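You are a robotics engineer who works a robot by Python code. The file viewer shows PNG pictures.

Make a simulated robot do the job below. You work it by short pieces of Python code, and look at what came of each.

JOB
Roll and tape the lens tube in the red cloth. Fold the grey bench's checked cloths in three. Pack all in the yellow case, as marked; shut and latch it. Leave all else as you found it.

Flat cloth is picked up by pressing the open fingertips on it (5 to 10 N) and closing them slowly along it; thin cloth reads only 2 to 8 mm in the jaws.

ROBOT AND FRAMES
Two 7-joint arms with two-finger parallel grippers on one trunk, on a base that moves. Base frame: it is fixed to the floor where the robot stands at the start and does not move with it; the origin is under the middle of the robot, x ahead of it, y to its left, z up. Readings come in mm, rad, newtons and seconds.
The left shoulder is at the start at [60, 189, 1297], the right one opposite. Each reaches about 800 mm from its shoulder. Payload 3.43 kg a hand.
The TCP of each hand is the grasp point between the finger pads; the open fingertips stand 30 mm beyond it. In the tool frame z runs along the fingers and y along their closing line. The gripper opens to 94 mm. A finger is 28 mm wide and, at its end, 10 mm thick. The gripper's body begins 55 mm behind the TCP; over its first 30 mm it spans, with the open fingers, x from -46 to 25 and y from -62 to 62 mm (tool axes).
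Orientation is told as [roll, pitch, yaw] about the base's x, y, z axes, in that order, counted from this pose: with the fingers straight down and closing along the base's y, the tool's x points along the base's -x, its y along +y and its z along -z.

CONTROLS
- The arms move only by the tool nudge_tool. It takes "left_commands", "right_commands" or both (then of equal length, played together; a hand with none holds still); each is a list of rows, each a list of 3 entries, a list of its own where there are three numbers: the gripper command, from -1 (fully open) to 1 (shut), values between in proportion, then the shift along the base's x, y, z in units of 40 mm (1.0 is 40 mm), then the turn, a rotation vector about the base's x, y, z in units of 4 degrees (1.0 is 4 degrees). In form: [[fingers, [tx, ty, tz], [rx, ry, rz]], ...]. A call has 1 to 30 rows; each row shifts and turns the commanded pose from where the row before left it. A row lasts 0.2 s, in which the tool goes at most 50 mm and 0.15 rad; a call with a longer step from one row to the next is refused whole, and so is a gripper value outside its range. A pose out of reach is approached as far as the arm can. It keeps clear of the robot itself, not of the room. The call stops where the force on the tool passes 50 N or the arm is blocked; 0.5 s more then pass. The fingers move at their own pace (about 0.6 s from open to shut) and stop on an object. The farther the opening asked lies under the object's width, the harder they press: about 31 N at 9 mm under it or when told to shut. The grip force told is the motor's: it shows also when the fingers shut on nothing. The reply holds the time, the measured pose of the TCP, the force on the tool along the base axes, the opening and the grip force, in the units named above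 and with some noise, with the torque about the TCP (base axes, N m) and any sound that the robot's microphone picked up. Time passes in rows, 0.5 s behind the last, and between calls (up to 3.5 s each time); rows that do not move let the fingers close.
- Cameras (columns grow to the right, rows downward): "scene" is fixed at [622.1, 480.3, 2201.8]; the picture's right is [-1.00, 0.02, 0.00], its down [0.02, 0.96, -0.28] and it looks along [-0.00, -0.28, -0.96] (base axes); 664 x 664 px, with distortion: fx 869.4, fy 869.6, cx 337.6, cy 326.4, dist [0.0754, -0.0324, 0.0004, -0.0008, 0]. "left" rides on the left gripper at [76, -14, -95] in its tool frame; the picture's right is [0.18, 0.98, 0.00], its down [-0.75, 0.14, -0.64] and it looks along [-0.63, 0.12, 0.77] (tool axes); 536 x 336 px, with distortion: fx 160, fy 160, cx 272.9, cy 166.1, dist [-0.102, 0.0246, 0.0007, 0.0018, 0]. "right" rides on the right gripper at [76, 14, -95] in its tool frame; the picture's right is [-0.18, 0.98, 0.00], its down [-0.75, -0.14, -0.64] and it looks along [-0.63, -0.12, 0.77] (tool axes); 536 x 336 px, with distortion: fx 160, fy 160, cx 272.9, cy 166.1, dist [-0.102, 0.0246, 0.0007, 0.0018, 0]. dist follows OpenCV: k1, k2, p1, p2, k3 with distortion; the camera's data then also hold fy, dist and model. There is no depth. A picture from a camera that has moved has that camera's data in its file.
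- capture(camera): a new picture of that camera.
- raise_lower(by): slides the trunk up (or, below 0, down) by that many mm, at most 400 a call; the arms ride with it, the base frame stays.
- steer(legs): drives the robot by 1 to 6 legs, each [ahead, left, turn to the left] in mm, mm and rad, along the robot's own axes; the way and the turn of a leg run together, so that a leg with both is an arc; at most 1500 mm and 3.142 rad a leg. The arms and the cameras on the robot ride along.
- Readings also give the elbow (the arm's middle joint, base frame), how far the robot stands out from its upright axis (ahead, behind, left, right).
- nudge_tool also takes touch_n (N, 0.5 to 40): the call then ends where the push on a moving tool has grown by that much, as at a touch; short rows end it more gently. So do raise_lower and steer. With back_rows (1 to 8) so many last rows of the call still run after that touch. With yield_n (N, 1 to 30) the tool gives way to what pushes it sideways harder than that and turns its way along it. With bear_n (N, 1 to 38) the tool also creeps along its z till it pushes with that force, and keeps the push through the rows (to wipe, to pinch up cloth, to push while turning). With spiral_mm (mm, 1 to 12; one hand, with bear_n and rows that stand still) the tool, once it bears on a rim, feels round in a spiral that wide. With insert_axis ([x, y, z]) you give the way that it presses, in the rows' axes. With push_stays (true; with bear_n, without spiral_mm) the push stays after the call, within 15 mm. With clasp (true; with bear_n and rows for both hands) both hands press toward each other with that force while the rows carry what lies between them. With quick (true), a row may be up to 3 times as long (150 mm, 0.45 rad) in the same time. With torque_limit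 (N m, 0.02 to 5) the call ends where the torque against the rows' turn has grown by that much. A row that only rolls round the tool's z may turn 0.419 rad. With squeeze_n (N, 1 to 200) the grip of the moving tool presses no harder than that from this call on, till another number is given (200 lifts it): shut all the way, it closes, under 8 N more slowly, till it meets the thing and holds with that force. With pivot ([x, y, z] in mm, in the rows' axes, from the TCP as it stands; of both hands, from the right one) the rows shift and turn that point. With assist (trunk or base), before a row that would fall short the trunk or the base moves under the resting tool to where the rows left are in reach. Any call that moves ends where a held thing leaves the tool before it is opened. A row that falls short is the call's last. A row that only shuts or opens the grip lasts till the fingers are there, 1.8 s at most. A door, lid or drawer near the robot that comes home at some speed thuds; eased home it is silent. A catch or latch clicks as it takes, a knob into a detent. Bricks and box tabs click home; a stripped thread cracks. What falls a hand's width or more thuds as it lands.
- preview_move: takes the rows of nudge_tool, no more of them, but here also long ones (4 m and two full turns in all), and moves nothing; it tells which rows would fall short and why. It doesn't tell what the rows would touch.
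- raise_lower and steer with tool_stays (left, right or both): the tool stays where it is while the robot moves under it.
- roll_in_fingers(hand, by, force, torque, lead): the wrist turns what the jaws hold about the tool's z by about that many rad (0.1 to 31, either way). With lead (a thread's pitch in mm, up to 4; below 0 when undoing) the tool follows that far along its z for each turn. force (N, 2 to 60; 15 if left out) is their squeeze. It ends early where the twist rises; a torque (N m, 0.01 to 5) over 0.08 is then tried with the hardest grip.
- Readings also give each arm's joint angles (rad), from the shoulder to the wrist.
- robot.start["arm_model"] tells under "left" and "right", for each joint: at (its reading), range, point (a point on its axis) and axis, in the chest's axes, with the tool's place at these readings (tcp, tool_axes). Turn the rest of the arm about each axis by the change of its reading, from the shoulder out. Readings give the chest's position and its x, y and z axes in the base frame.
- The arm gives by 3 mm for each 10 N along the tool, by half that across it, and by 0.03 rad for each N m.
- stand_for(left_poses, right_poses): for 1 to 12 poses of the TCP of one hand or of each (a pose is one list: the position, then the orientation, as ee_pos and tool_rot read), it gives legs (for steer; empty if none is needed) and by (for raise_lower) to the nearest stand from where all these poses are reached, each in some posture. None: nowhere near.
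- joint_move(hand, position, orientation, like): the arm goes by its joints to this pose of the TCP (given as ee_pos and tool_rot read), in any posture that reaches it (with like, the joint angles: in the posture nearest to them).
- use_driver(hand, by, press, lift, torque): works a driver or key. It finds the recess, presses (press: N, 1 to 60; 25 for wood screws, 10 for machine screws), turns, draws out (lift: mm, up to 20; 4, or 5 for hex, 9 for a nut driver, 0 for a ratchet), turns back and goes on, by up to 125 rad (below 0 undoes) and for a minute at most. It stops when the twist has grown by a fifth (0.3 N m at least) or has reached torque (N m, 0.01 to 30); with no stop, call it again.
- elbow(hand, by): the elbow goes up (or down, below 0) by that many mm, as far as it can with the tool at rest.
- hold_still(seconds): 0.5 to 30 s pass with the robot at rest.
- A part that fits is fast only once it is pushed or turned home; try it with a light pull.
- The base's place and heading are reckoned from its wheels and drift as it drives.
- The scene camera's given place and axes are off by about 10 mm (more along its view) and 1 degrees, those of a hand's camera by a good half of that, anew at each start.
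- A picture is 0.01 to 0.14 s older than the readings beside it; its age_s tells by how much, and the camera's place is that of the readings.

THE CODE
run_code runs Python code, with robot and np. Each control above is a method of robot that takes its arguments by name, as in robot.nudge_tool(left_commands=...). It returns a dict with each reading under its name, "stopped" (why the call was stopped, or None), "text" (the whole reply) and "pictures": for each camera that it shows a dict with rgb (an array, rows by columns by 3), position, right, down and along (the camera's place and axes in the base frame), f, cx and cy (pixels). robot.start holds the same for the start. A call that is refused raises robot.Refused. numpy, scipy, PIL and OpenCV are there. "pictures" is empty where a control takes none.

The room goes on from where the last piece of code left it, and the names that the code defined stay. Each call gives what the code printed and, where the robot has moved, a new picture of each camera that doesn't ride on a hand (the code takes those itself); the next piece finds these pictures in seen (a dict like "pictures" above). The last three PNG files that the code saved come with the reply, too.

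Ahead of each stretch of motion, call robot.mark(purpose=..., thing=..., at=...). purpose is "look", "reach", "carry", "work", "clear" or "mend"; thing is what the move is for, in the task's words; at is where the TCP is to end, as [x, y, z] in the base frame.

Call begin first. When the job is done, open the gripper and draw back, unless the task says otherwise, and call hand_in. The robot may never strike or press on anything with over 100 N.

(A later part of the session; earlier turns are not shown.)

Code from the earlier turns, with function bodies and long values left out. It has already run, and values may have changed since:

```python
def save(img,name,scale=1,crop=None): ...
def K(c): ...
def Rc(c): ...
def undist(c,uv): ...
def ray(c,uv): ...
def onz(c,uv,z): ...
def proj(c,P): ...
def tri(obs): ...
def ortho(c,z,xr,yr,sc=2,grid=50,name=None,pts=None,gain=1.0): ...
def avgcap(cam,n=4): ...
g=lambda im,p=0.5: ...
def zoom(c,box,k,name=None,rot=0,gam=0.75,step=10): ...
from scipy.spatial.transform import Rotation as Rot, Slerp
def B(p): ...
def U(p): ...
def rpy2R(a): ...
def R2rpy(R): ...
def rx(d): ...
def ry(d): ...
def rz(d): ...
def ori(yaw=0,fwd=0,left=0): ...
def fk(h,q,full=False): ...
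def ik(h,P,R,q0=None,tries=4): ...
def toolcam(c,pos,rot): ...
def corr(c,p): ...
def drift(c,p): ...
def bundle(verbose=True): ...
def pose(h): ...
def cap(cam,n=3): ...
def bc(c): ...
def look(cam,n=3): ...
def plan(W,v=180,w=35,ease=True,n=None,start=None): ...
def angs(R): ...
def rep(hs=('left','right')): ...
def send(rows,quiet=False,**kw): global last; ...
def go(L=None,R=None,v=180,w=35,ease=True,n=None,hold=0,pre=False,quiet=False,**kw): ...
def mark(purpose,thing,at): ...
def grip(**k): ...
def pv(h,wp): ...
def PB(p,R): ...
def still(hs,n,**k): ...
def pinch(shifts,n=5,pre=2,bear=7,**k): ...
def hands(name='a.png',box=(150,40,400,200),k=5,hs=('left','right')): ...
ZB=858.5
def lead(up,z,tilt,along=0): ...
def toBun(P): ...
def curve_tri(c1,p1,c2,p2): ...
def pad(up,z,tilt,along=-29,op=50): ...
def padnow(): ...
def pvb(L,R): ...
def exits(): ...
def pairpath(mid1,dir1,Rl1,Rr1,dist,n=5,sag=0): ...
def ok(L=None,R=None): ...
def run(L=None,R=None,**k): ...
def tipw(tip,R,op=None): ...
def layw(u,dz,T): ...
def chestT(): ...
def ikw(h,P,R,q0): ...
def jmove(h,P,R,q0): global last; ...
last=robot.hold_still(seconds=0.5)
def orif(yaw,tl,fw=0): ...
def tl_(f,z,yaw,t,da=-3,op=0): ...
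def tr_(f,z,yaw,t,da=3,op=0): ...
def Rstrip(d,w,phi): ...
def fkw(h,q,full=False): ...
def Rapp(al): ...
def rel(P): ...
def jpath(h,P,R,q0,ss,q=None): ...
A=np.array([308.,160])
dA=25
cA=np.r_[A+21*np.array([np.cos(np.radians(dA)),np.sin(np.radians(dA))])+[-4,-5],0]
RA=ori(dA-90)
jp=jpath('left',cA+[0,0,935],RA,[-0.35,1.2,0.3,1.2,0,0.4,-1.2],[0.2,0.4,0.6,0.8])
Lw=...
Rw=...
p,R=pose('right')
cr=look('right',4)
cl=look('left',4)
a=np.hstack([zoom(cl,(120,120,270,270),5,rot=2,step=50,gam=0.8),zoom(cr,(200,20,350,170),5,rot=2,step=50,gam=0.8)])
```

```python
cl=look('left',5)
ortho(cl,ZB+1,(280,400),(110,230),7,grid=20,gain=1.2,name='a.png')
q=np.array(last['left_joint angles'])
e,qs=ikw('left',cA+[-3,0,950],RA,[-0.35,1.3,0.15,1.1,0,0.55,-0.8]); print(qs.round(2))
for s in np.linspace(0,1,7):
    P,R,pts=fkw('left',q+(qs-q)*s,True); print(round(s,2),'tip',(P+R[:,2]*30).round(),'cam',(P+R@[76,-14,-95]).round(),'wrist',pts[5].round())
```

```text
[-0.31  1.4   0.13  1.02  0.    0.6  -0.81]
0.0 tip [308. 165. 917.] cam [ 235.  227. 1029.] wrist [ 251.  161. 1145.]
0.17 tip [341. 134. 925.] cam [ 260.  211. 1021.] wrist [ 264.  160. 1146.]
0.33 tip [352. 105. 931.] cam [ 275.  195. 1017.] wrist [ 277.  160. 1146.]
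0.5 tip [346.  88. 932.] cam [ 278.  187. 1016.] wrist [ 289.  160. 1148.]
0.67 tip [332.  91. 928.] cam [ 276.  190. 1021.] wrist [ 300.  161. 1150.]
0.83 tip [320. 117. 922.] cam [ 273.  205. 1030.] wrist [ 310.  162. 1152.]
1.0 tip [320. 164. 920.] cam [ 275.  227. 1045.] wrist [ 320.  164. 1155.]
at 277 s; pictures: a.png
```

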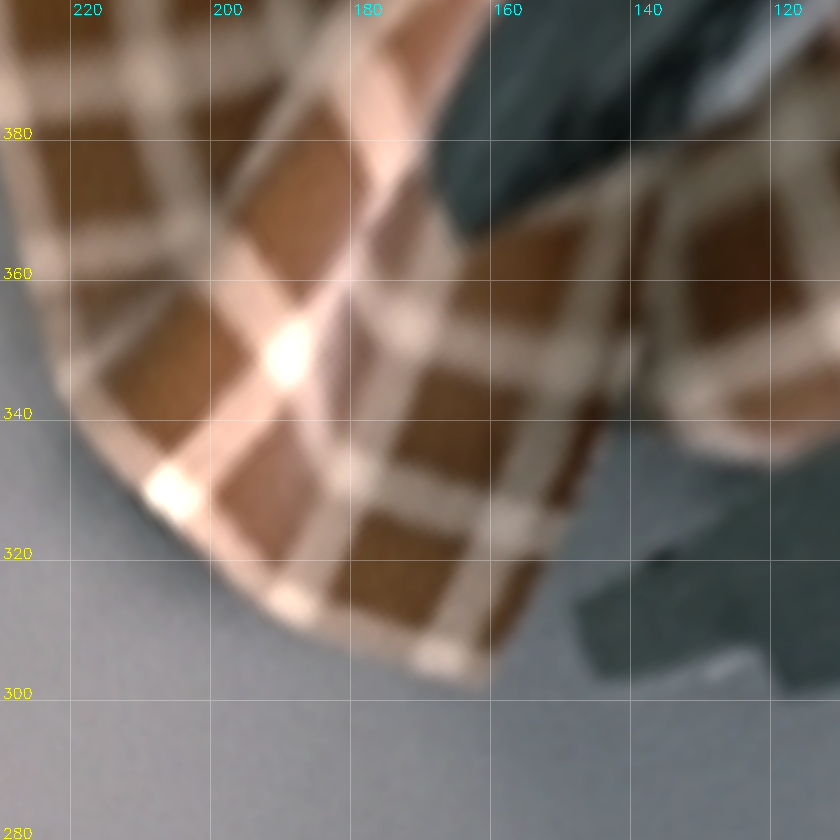

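```python
def horiz(az,down=5,cam=1,roll=0):
    "fingers level at azimuth az, dipped by down; camera up (cam=1) or down"
    return rz(az)@ori(180 if cam>0 else 0,90-down,0)@rz(roll)
for cam in (1,-1):
    Rw_=horiz(65,8,cam); print(Rw_.round(2))
    e,qs=ikw('right',np.array([175,30,985.]),Rw_,[-0.4,0.9,1.1,1.3,1.4,-1.4,0.0 if cam<0 else 2.0]); print(cam,round(e,1),qs.round(2))
    e,qs=ikw('right',np.array([175,30,985.]),Rw_,[-0.4,0.9,1.1,1.3,1.4,-1.4,-2.5]); print(cam,round(e,1),qs.round(2))
Rf=ori(-90,70,0); print(Rf.round(2)); print(ikw('right',np.array([250,30,1100.]),Rf,[0,0.7,0.7,1.4,0,-0.8,0]))
```

```text
[[ 0.06  0.91  0.42]
 [ 0.13 -0.42  0.9 ]
 [ 0.99 -0.   -0.14]]
1 0.0 [ 0.38  1.38  0.67  1.28 -1.5  -1.44  2.95]
1 0.0 [ 0.38  1.1   1.59  0.26 -1.55 -1.42 -2.95]
[[-0.06 -0.91  0.42]
 [-0.13  0.42  0.9 ]
 [-0.99  0.   -0.14]]
-1 0.0 [ 0.38  1.26  0.93  1.06 -1.51 -1.44 -0.11]
-1 0.0 [ 0.38  1.36  0.71  1.25 -1.5  -1.44 -0.18]
[[-0.    0.34  0.94]
 [ 1.    0.    0.  ]
 [-0.    0.94 -0.34]]
(np.float64(0.002241838642733634), array([-0.38737087,  0.52777644,  1.16189676,  1.5958457 ,  0.36134657,
       -1.35722758,  1.62392925]))
at 277 s; pictures: none, as the robot has not moved
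```

```python
def simj(h,P,R,q0,n=7):
    q=np.array(last[h+'_joint angles']); e,qs=ikw(h,np.array(P,float),R,q0); print('ik',round(e,1),qs.round(2))
    for s in np.linspace(0,1,n):
        P_,R_,pts=fkw(h,q+(qs-q)*s,True)
        body=np.array([P_+R_@[x,y,z] for x in(-46,25) for y in(-62,62) for z in(-55,-85)])
        print(round(s,2),'tip',(P_+R_[:,2]*30).round(),'cam',(P_+R_@[76,14 if h=='right' else -14,-95]).round(),'lowbody',body[body[:,2].argmin()].round(),'wrist',pts[5].round(),'elb',pts[3].round())
    return qs
RW=horiz(62,10,-1); PW=np.array([170,40,1015.])
qs=simj('right',PW,RW,[0.3,1.2,0.8,1.3,-1.5,-1.4,-0.1])
```

```text
ik 0.0 [ 0.34  1.16  0.86  1.35 -1.4  -1.43 -0.23]
0.0 tip [299. -21. 936.] cam [ 222.   -8. 1061.] lowbody [ 274.  -84. 1021.] wrist [ 298.  -22. 1171.] elb [ 148.  -33. 1398.]
0.17 tip [318. -61. 912.] cam [ 217.  -60. 1018.] lowbody [264.  -3. 985.] wrist [ 270.  -54. 1142.] elb [ 146.  -54. 1385.]
0.33 tip [326. -69. 898.] cam [209. -94. 985.] lowbody [248. -28. 961.] wrist [ 237.  -81. 1116.] elb [ 142.  -75. 1371.]
0.5 tip [316. -49. 897.] cam [ 197. -108.  959.] lowbody [222. -32. 947.] wrist [ 200. -104. 1093.] elb [ 135.  -95. 1358.]
0.67 tip [287. -10. 912.] cam [ 176. -101.  943.] lowbody [185. -21. 947.] wrist [ 160. -121. 1075.] elb [ 126. -114. 1345.]
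0.83 tip [240.  34. 949.] cam [146. -78. 941.] lowbody [139.  -2. 964.] wrist [ 118. -133. 1061.] elb [ 115. -132. 1333.]
1.0 tip [ 184.   66. 1010.] cam [108. -48. 957.] lowbody [  88.   17. 1000.] wrist [  75. -138. 1051.] elb [ 101. -148. 1322.]
at 277 s; pictures: none, as the robot has not moved
```

```python
def armplane(h):
    q=np.array(last[h+'_joint angles']); P,R,pts=fkw(h,q,True)
    d=pts[5]-pts[1]; return pts[1],np.degrees(np.arctan2(d[1],d[0]))
def lean(R,az,deg):
    "tip the fingers toward azimuth az by deg"
    ax=np.array([np.sin(np.radians(az)),-np.cos(np.radians(az)),0])
    return Rot.from_rotvec(ax*np.radians(deg)).as_matrix()@R
sh,az=armplane('right'); p,R=pose('right'); d=np.array([np.cos(np.radians(az)),np.sin(np.radians(az)),0]); print(sh,az)
Rw=[(p-d*15+[0,0,25],lean(R,az,12),50),(p-d*45+[0,0,50],lean(R,az,45),40),((215,-5,1020),lean(rz(28)@R,az+25,65),34),(PW,RW,30)]
print(angs(Rw[2][1]),pv('right',Rw))
mark('reach','brown cloth, wait for its second corner',PW)
run(R=Rw,v=160,w=38)
print(np.round(last['right_joint angles'],2))
```

```text
[-155.38168355  -54.26600781 1358.9789902 ] 4.063593507406462
[52.  52.3 46.3] every row is in reach
right p [ 170.5   40.4 1014.7] yaw/fwd/left [84.1 27.9 78.3] F [-0.7 -0.4  1.2] open 31.9 grip 0.1
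t 281.8 stopped: None [] [("right joints allow a turn about the tool's z of", [3.316, -2.967])]
[ 0.34  1.1   0.96  1.28 -1.39 -1.42 -0.2 ]
at 282 s; pictures: scene
```

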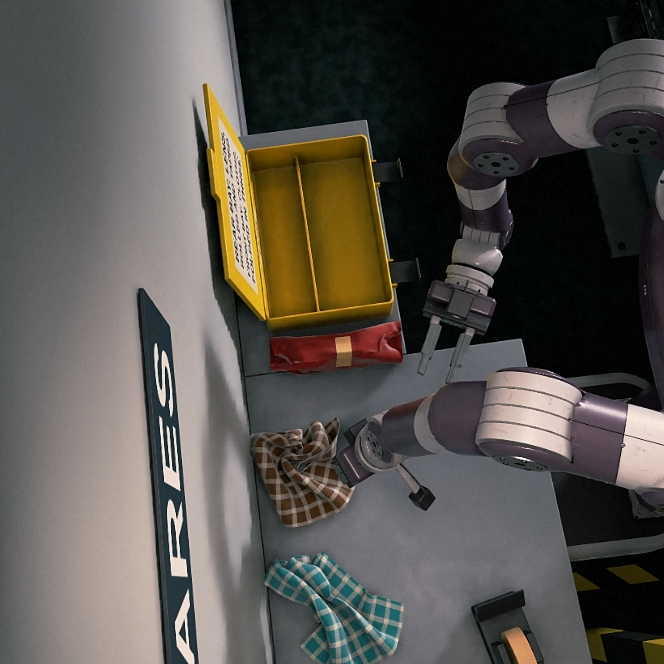

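```python
cA=np.array([319,168.5,0]); RA=ori(24-90)
mark('mend','left forearm, unwind over the brown cloth',cA+[0,0,950])
jmove('left',cA+[0,0,950],RA,[-0.31,1.35,0.15,1.05,0,0.6,-0.8])
cl=look('left',5)
ortho(cl,ZB+1,(280,400),(110,230),7,grid=20,gain=1.2,name='a.png')
```

```text
like 0.0 [-0.31  1.38  0.14  1.02  0.    0.59 -0.84]
left p [321.8 167.1 951.3] yaw/fwd/left [-65.8   0.   -0.1] F [ 0.9 -0.4  2.2] open 31.9 grip 0.1
t 284.7 stopped: None [] []
[-0.307, 1.588, -0.447, 1.408, 0.003, 0.586, -0.833]
at 285 s; pictures: scene, a.png
```

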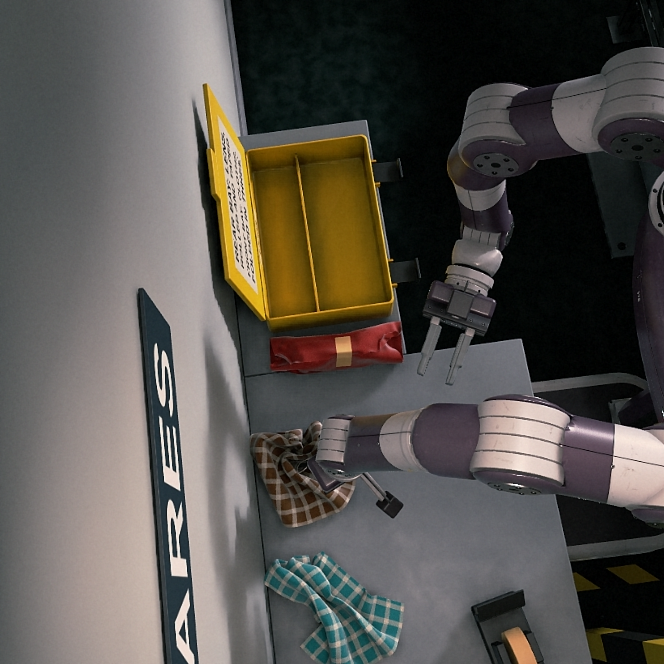

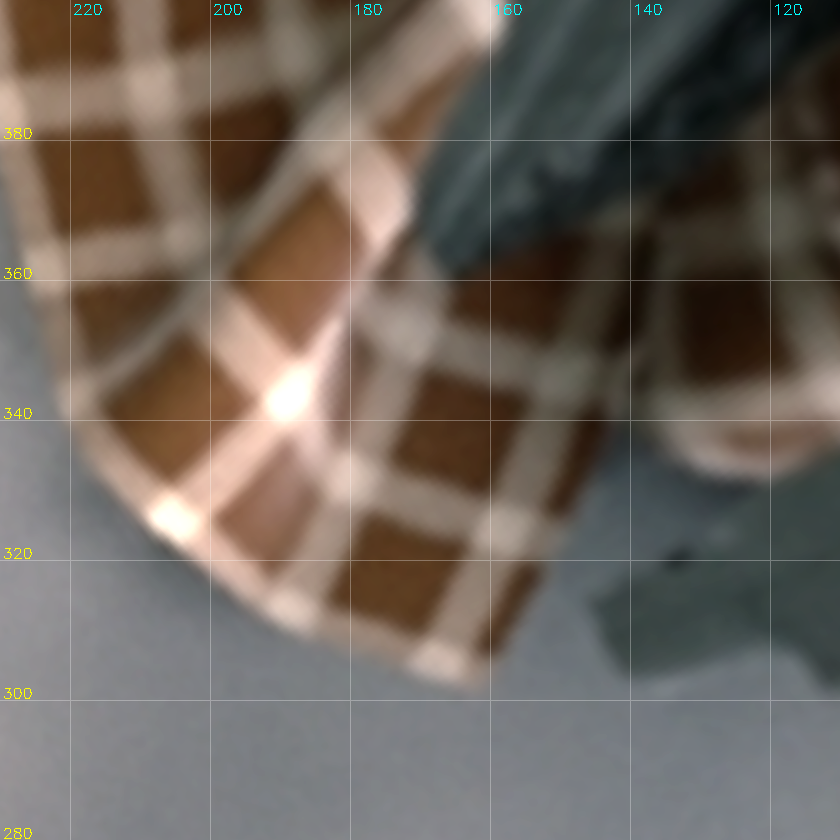

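```python
cA=np.array([319,168.8,0])
mark('reach','brown cloth, first corner',cA+[0,0,889])
run(L=[(cA+[0,0,915],RA,27),(cA+[0,0,891.5],RA,26)],v=[90,50])
still(['left'],3,bear_n=7)
pinch({'left':(0,0,0)},n=5,pre=1)
cl=look('left',4)
save(zoom(cl,(200,40,360,180),6,rot=2,step=50,gam=0.7),'a.png')
```

```text
left p [316.2 170.6 890.3] yaw/fwd/left [-66.3  -0.    0.1] F [ 1.4 -0.2  0. ] open 25.9 grip 0.1
t 287.3 stopped: None [] [("left joints allow a turn about the tool's z of", [2.094, -3.84])]
left p [316.8 169.9 888.4] yaw/fwd/left [-66.3   0.1   0.2] F [ 0.6 -0.6  6.8] open 25.9 grip 0.1
t 288.3 stopped: None [] [('left_mean force', [0.55, -0.17, 5.47]), ('right_mean force', [-0.27, -0.61, 1.21]), ("left joints allow a turn about the tool's z of", [2.094, -3.84])]
left p [317.1 169.8 888.4] yaw/fwd/left [-66.3   0.1   0.2] F [ 1.  -0.8  6.8] open 2.2 grip 31.2
t 290.9 stopped: None [] [('left_mean force', [1.06, -0.14, 6.97]), ('right_mean force', [-0.23, -0.66, 1.27]), ("left joints allow a turn about the tool's z of", [2.094, -3.84])]
at 291 s; pictures: scene, a.png
```

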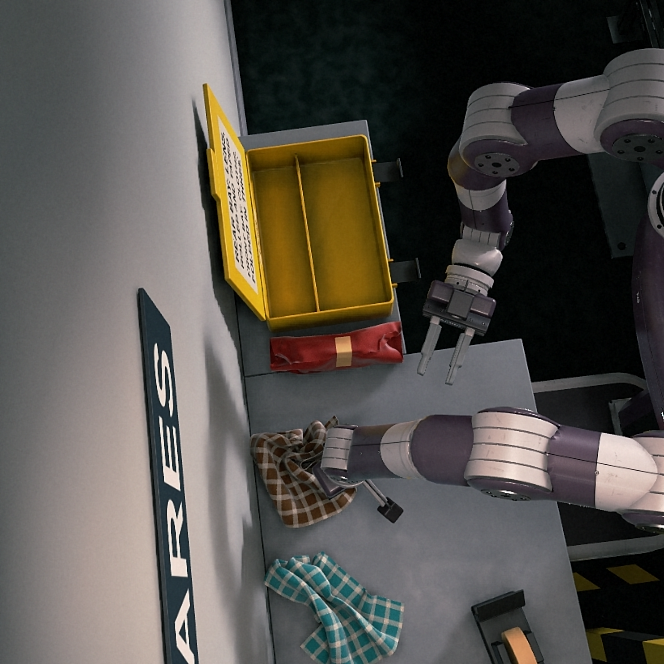

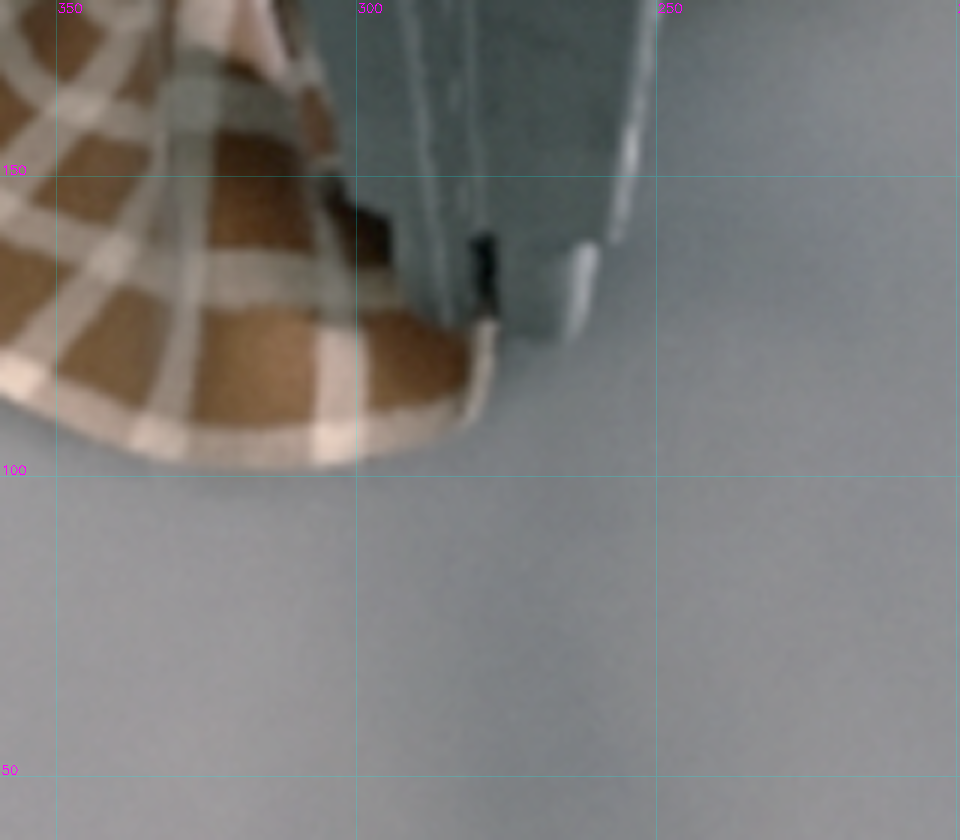

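```python
print(last['chest position'],last['trunk travel left (down, up)'])
p,R=pose('left')
RH=lean(ori(-122),-17,22); PH_=np.array([225,222,1232.])
print(ikw('left',PH_,RH,[-0.3,0.5,0.3,1.4,0,0.5,-1.8]))
Lw=[(p+[0,0,40],R,0),((300,180,1030),lean(ori(-80),-17,5),0),((260,205,1150),lean(ori(-105),-17,15),0),(PH_,RH,0)]
print(pv('left',Lw))
```

```text
[96.5, 223.6, 1328.7] [-901.0, 89.0]
(np.float64(0.001492757940230072), array([-0.23977007,  0.05833274,  0.44607225,  1.95351126,  0.06150823,
        0.30028656, -1.93295226]))
every row is in reach
at 291 s; pictures: scene
```

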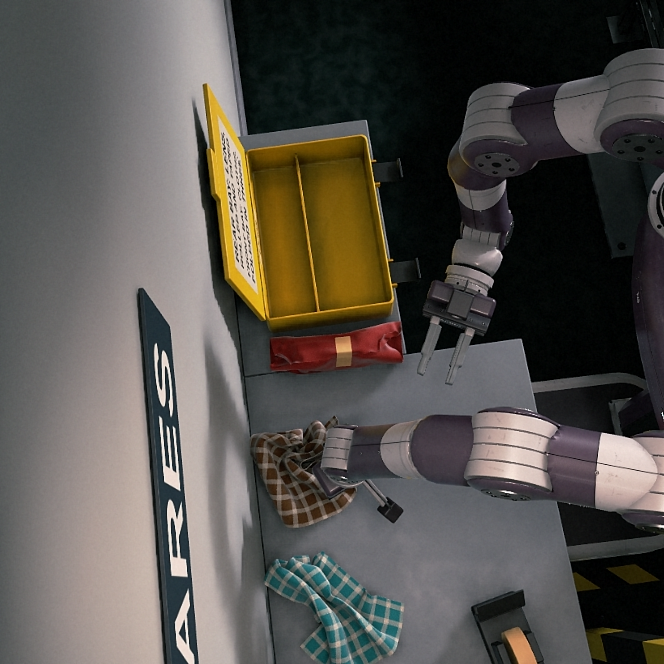

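```python
RH=lean(ori(-122),-17,6)
print(ikw('left',PH_,RH,[-0.3,0.3,0.3,1.6,0,0.5,-1.8]))
Lw=[(p+[0,0,40],R,0),((300,180,1030),ori(-80),0),((260,205,1150),lean(ori(-105),-17,3),0),(PH_,RH,0)]
mark('carry','brown cloth, lift it to hang',PH_)
run(L=Lw,v=[100,170,170,130],w=40,hold=3)
print(np.round(last['left_joint angles'],2))
cl=look('left',3); cr=look('right',3); cs=look('scene',3)
save(np.hstack([zoom(cl,(130,0,400,220),3,rot=2,step=50,gam=0.8),zoom(cr,(130,0,400,220),3,rot=0,step=50,gam=0.8)]),'a.png')
save(zoom(cr,(0,0,536,336),2,step=50,gam=0.8),'b.png')
```

```text
(np.float64(0.00028859391625017655), array([-0.24653358,  0.22922455,  0.3394305 ,  1.77029431,  0.00831703,
        0.6977049 , -1.87722345]))
left p [ 224.7  222.6 1229.1] yaw/fwd/left [-121.8    5.5   -1.8] F [ 1.2  0.3 -0.1] open 2.2 grip 30.9
t 294.6 stopped: None [] [('left_mean force', [0.95, 0.27, 0.01]), ('right_mean force', [-0.23, -0.74, 1.21]), ("left joints allow a turn about the tool's z of", [1.047, -4.887])]
[-0.25  0.64 -0.46  2.21  0.01  0.65 -1.87]
at 299 s; pictures: scene, a.png, b.png
```

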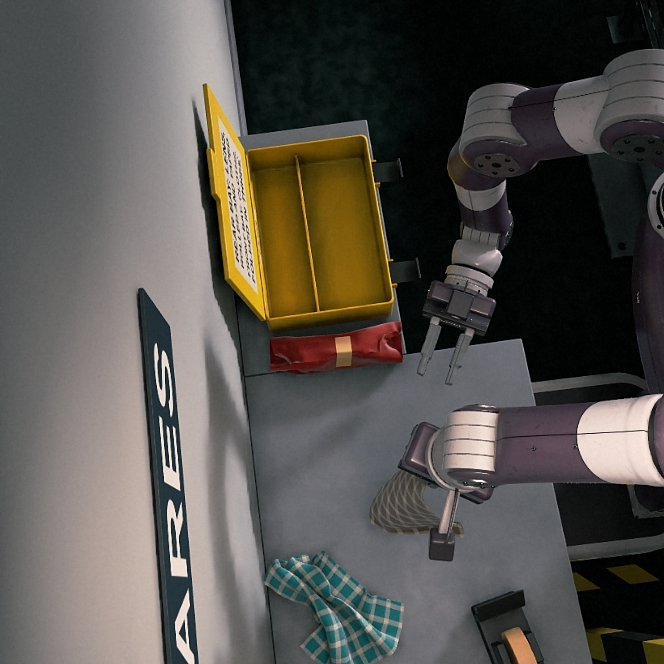

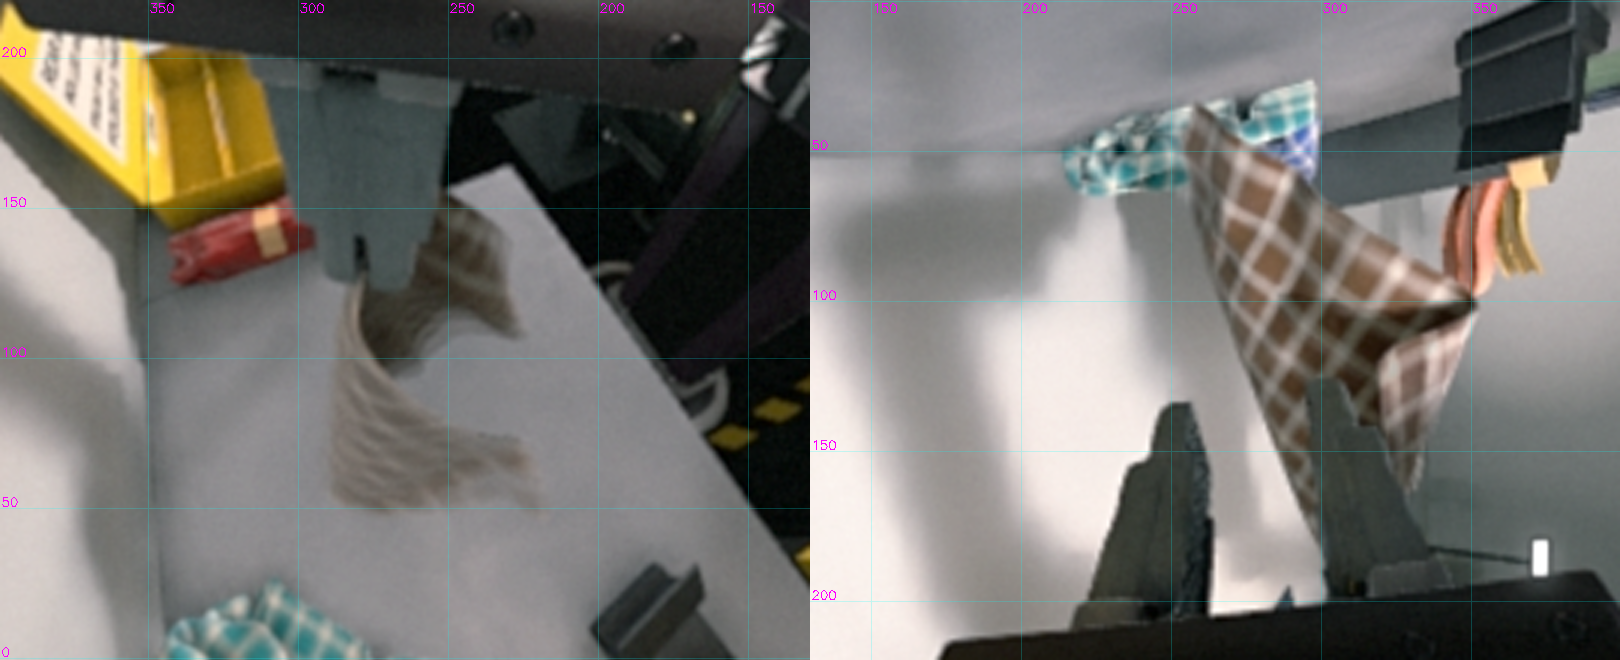

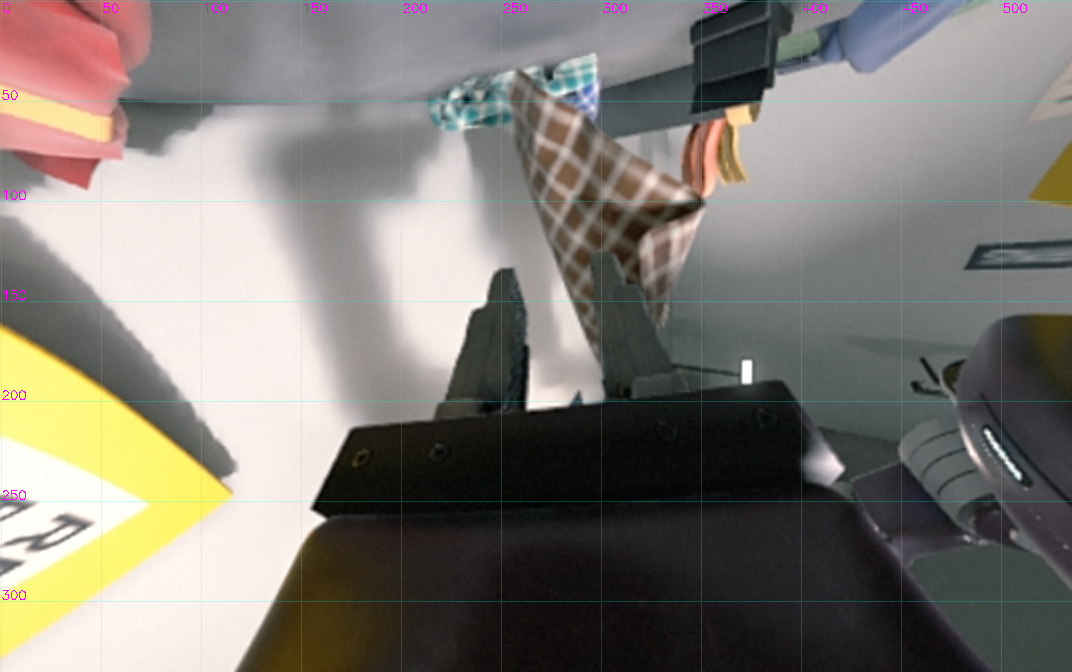

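```python
cl=look('left',4); cr=look('right',4); cs=look('scene',3)
save(np.hstack([zoom(cl,(190,30,320,170),6,rot=2,step=10,gam=0.7),zoom(cr,(240,25,370,165),6,rot=2,step=10,gam=0.8)]),'a.png')
save(zoom(cs,(350,400,500,560),6,step=10,gam=0.7),'b.png')
```

```text
at 300 s; pictures: a.png, b.png
```

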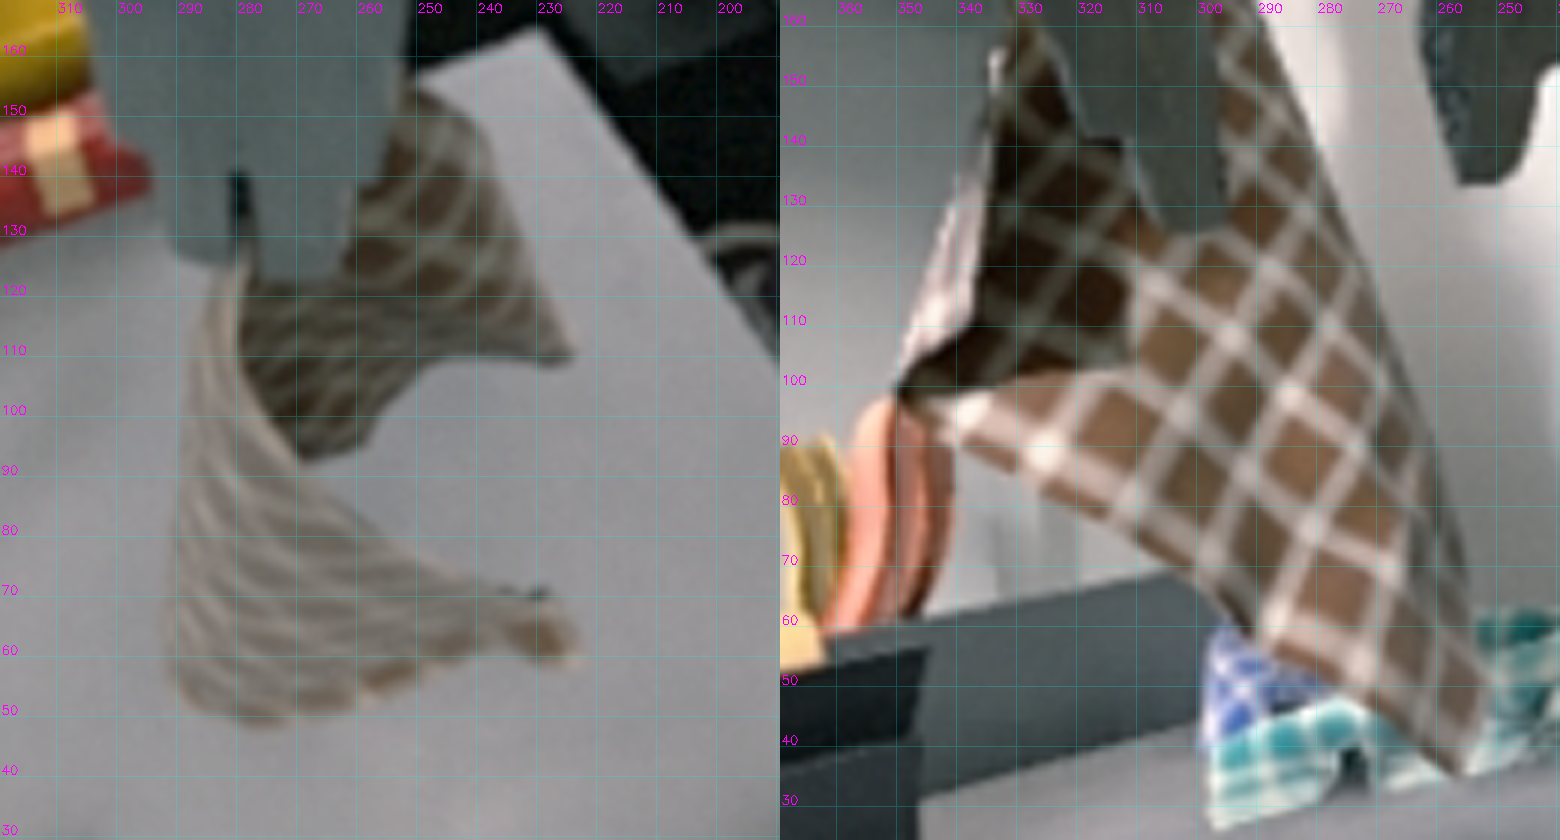

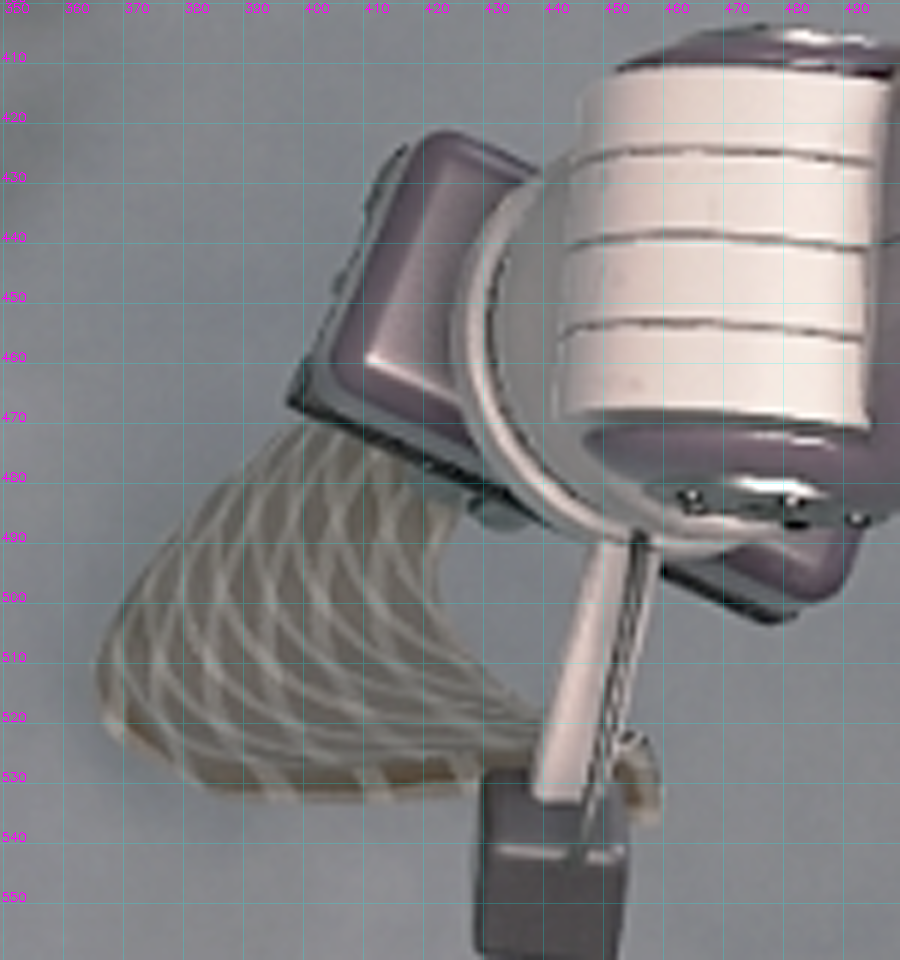

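```python
print('B',tri([(cl,(223,110)),(cr,(350,98))]),'D',tri([(cl,(223,58)),(cs,(459,537))]))
print('low',tri([(cl,(290,56)),(cr,(256,35))]),tri([(cs,(367,519)),(cr,(256,35))]),tri([(cl,(268,93)),(cr,(256,35))]))
fr=[]
for i in range(3):
    a=look('left',1); b=look('right',1)
    fr.append(np.vstack([zoom(a,(190,30,320,170),4,rot=2,step=20,gam=0.7),zoom(b,(240,25,370,165),4,rot=2,step=20,gam=0.8)]))
save(np.hstack(fr),'a.png')
```

```text
B (array([140.8, 206.7, 999.8]), [4.1, 4.1]) D (array([ 187.7,  288.6, 1026.2]), [1.3, 1.3])
low (array([304.4, 234.8, 882.8]), [5.5, 5.5]) (array([302.4, 240.7, 880.8]), [0.4, 0.4]) (array([240. , 168.5, 900.9]), [11.9, 11.9])
at 300 s; pictures: a.png
```

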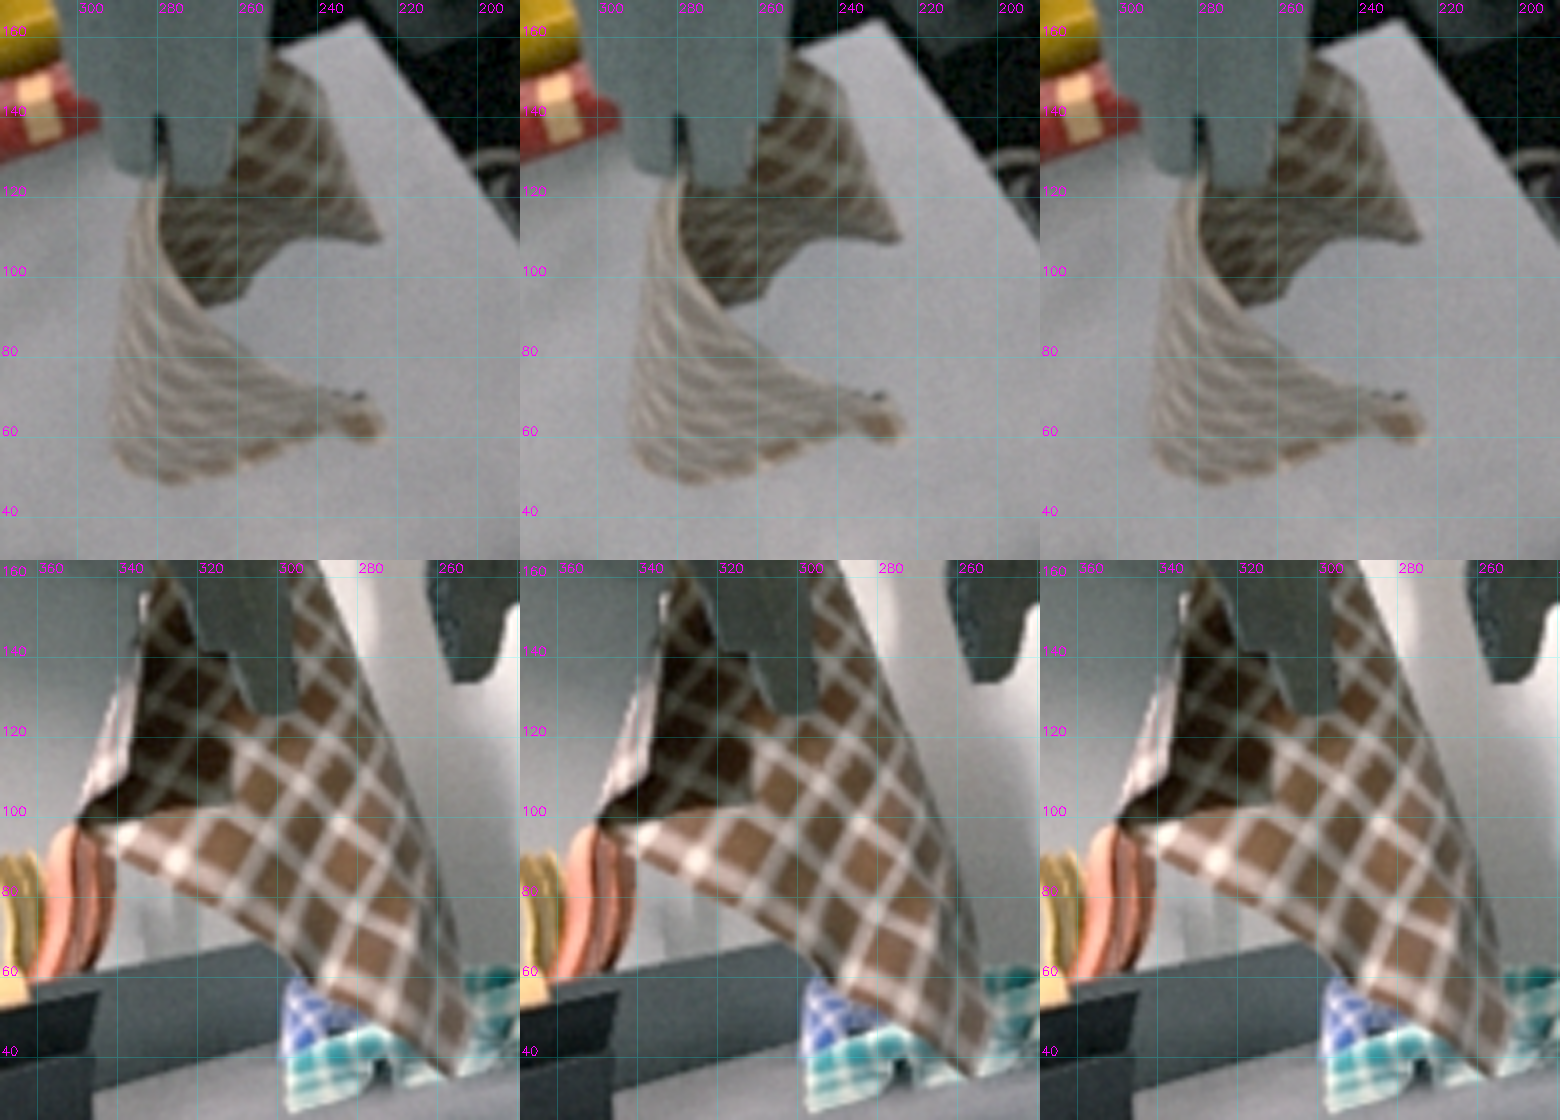

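```python
def match(c1,pts1,c2,poly2):
    P2=np.array(poly2,float); dense=np.vstack([np.linspace(a,b,30) for a,b in zip(P2[:-1],P2[1:])]); out=[]
    for uv in pts1:
        rs=[tri([(c1,uv),(c2,tuple(w))]) for w in dense]; i=int(np.argmin([r[1][0] for r in rs])); out.append(rs[i][0]); print(uv,dense[i].round(),rs[i])
    return np.array(out)
cl=look('left',6); cr=look('right',6)
save(np.hstack([zoom(cl,(210,85,280,165),11,rot=2,step=10,gam=0.7),zoom(cr,(290,70,360,150),11,rot=2,step=10,gam=0.7)]),'a.png')
print('bottom'); match(cr,[(350,98),(340,91),(325,84),(311,77),(299,67)],cl,[(223,110),(228,109),(240,110),(248,109),(255,102),(258,96),(268,93)])
print('A edge'); match(cr,[(345,104),(338,110),(336,125),(334,150)],cl,[(223,110),(230,125),(238,145),(245,152),(252,155)])
```

```text
bottom
(350, 98) [227. 109.] (array([144.5, 204.5, 998.4]), [0.0, 0.0])
(340, 91) [235. 110.] (array([155.7, 194. , 986.8]), [0.1, 0.1])
(325, 84) [245. 109.] (array([172.1, 182.6, 975. ]), [0.1, 0.1])
(311, 77) [252. 105.] (array([190.1, 182.4, 964.1]), [0.0, 0.0])
(299, 67) [258.  96.] (array([208.7, 190.8, 949. ]), [0.0, 0.0])
A edge
(345, 104) [249. 154.] (array([131.5,  76.7, 982. ]), [0.0, 0.0])
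(338, 110) [251. 154.] (array([135.9,  74.4, 985.4]), [0.1, 0.1])
(336, 125) [250. 154.] (array([139.3,  85.2, 999.5]), [0.1, 0.1])
(334, 150) [248. 153.] (array([ 146.9,  111.9, 1034.5]), [0.0, 0.0])
at 300 s; pictures: a.png
```

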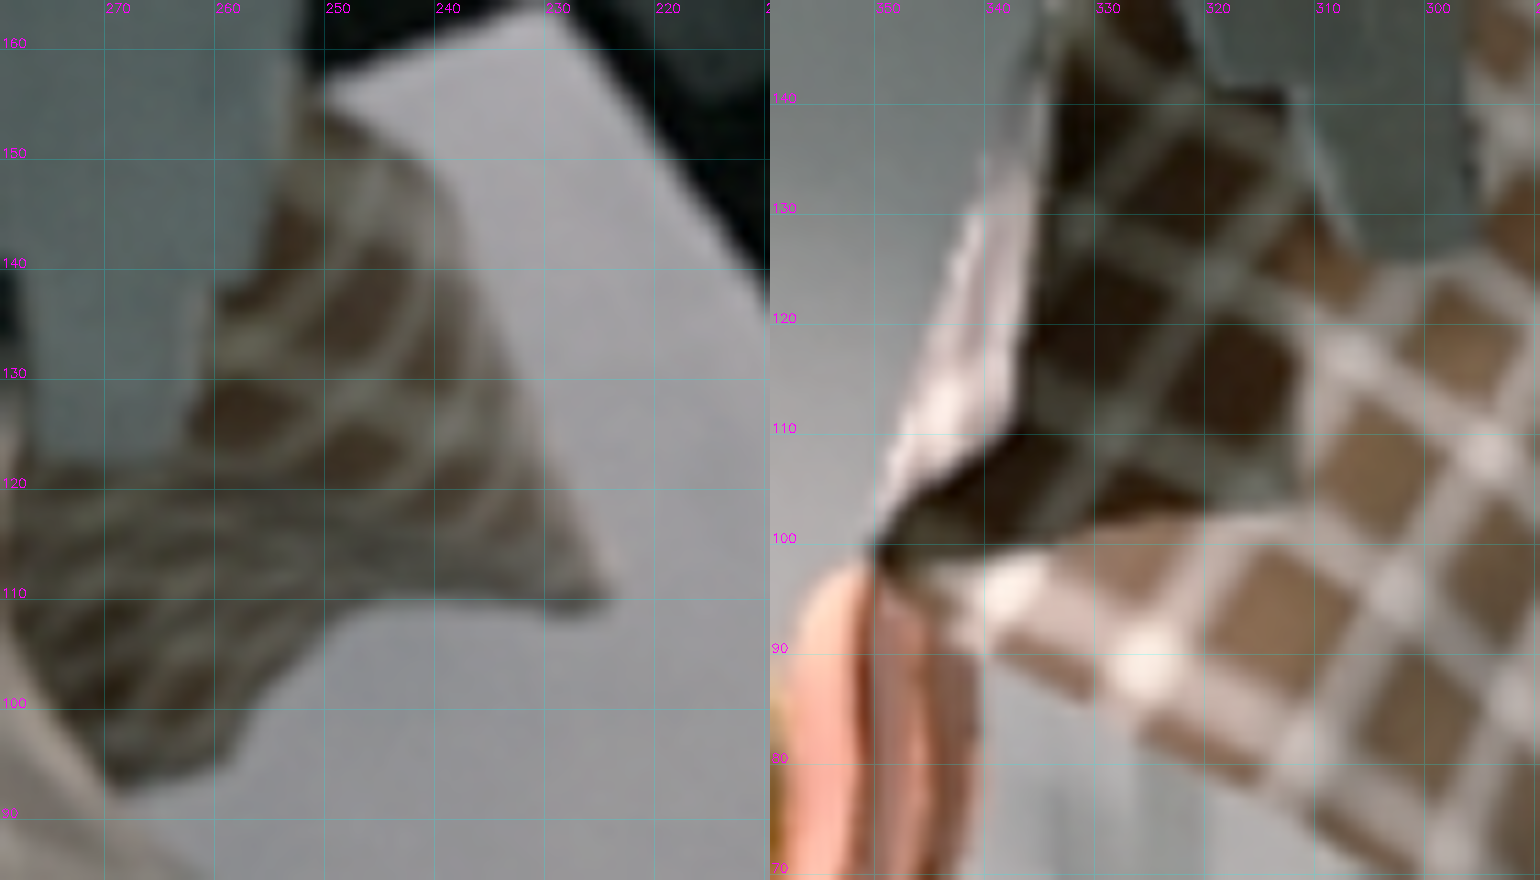

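```python
p,R=pose('left')
R2=rz(92)@R
mark('carry','brown cloth, turn its second corner to the right hand',(220,235,1236))
run(L=[((220,235,1236),R2,0)],v=100,w=30,hold=3)
print(np.round(last['left_joint angles'],2))
```

```text
left p [ 219.7  234.  1235.9] yaw/fwd/left [-29.7   1.5   5.8] F [ 1.3  0.1 -0.1] open 2.2 grip 31.0
t 303.9 stopped: None [] [('left_mean force', [1.29, 0.11, -0.14]), ('right_mean force', [-0.14, -0.55, 1.18]), ("left joints allow a turn about the tool's z of", [2.793, -3.142])]
[-0.28  0.63 -0.41  2.12 -0.14  0.81 -0.13]
at 304 s; pictures: scene
```

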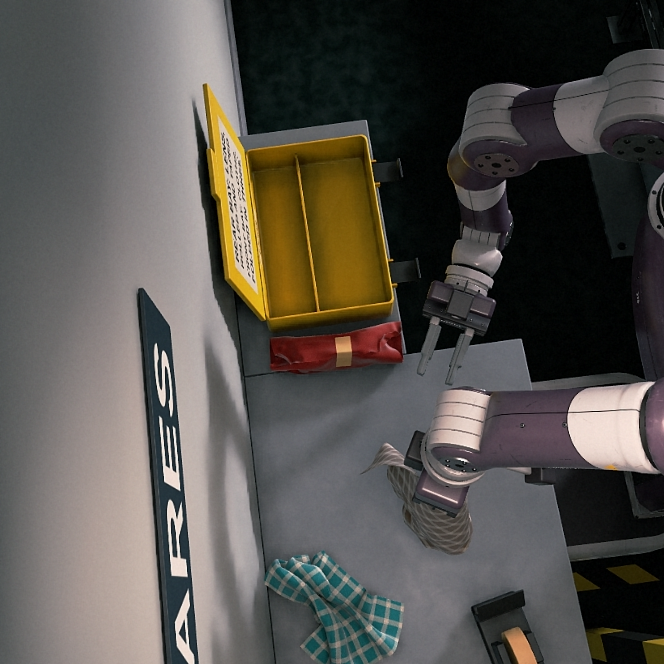

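```python
cl=look('left',4); cr=look('right',4); cs=look('scene',3)
save(np.hstack([zoom(cl,(190,30,320,170),6,rot=2,step=10,gam=0.7),zoom(cr,(210,25,340,165),6,rot=2,step=10,gam=0.8)]),'a.png')
save(zoom(cs,(350,400,500,560),6,step=10,gam=0.7),'b.png')
```

```text
at 305 s; pictures: a.png, b.png
```

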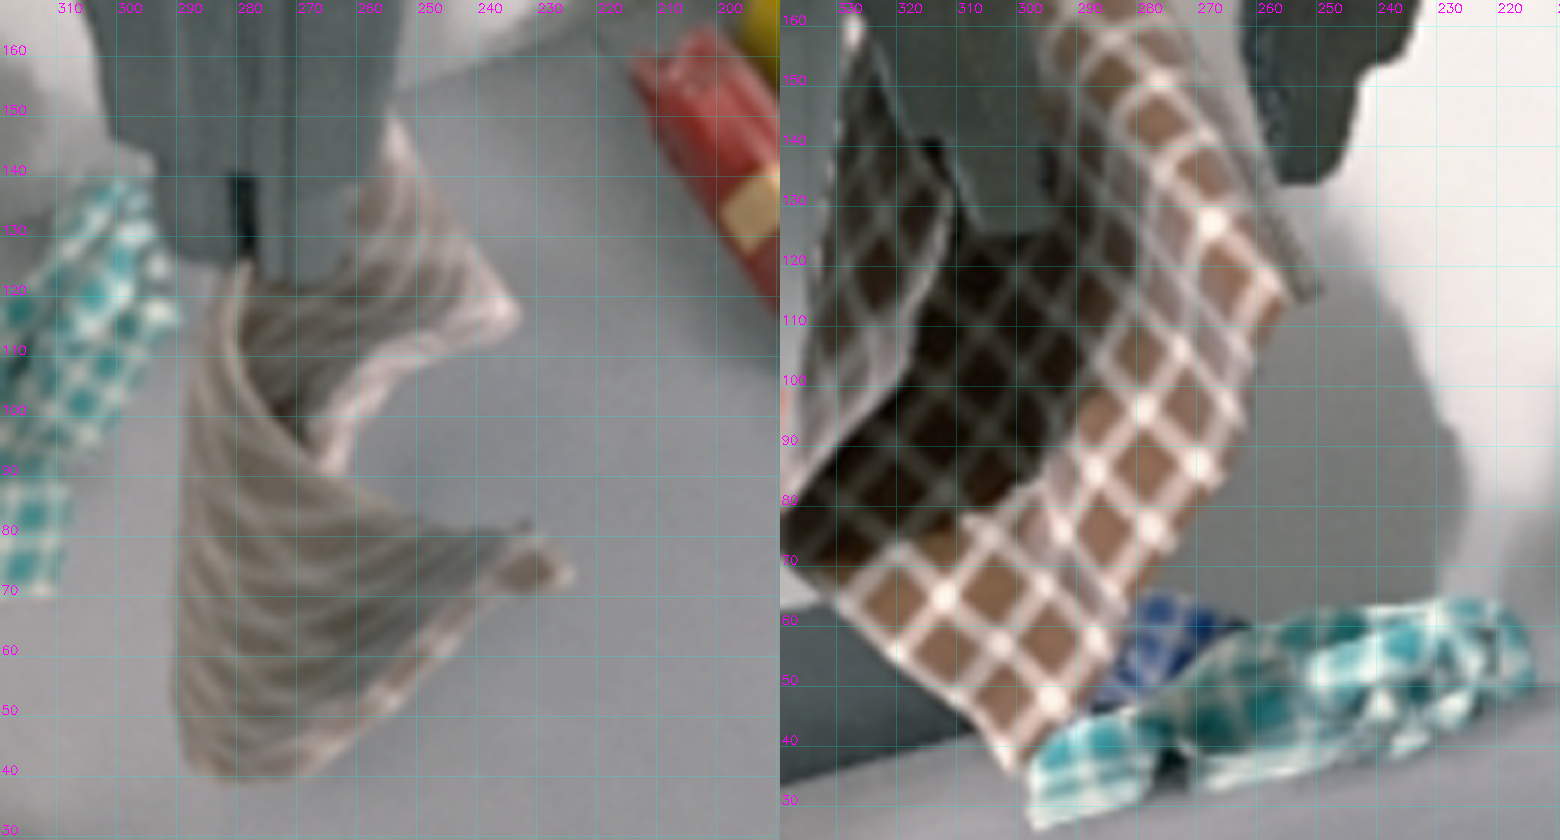

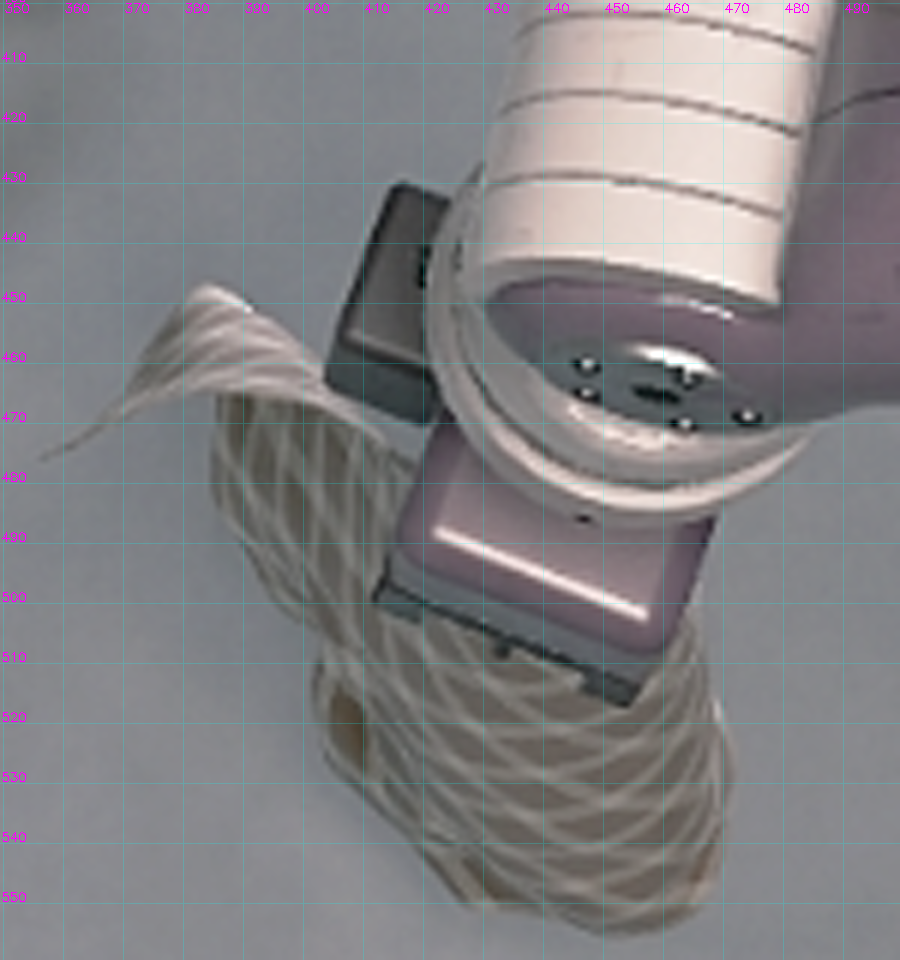

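```python
cl=look('left',6); cr=look('right',6); cs=look('scene',4)
print('B',tri([(cs,(355,476)),(cr,(248,115))]),'fold',tri([(cs,(384,447)),(cr,(255,113))]),tri([(cs,(384,447)),(cl,(233,117))]))
for uv in [(311,132),(318,102),(315,115),(336,88)]: print(uv,tri([(cl,(223,74)),(cr,uv)]),tri([(cl,(232,82)),(cr,uv)]))
save(np.hstack([zoom(cl,(210,35,280,115),11,rot=2,step=10,gam=0.7),zoom(cr,(290,65,360,175),8,rot=2,step=10,gam=0.55)]),'a.png')
```

```text
B (array([ 316.1,  189.3, 1009.5]), [1.7, 1.7]) fold (array([269.9, 153.3, 999.6]), [1.5, 1.5]) (array([267.5, 151. , 980.5]), [0.4, 0.4])
(311, 132) (array([ 185. ,  179.6, 1036.6]), [9.8, 9.8]) (array([ 195.2,  191.1, 1042.2]), [4.1, 4.1])
(318, 102) (array([180.1, 174.9, 995.6]), [0.5, 0.5]) (array([191.2, 187.4, 999.5]), [6.7, 6.7])
(315, 115) (array([ 182.1,  177.1, 1012.4]), [4.3, 4.3]) (array([ 192.9,  189.1, 1017.1]), [2.3, 2.3])
(336, 88) (array([169.1, 175.1, 982.4]), [11.9, 11.9]) (array([179.8, 187.4, 985.9]), [20.1, 20.1])
at 305 s; pictures: a.png
```

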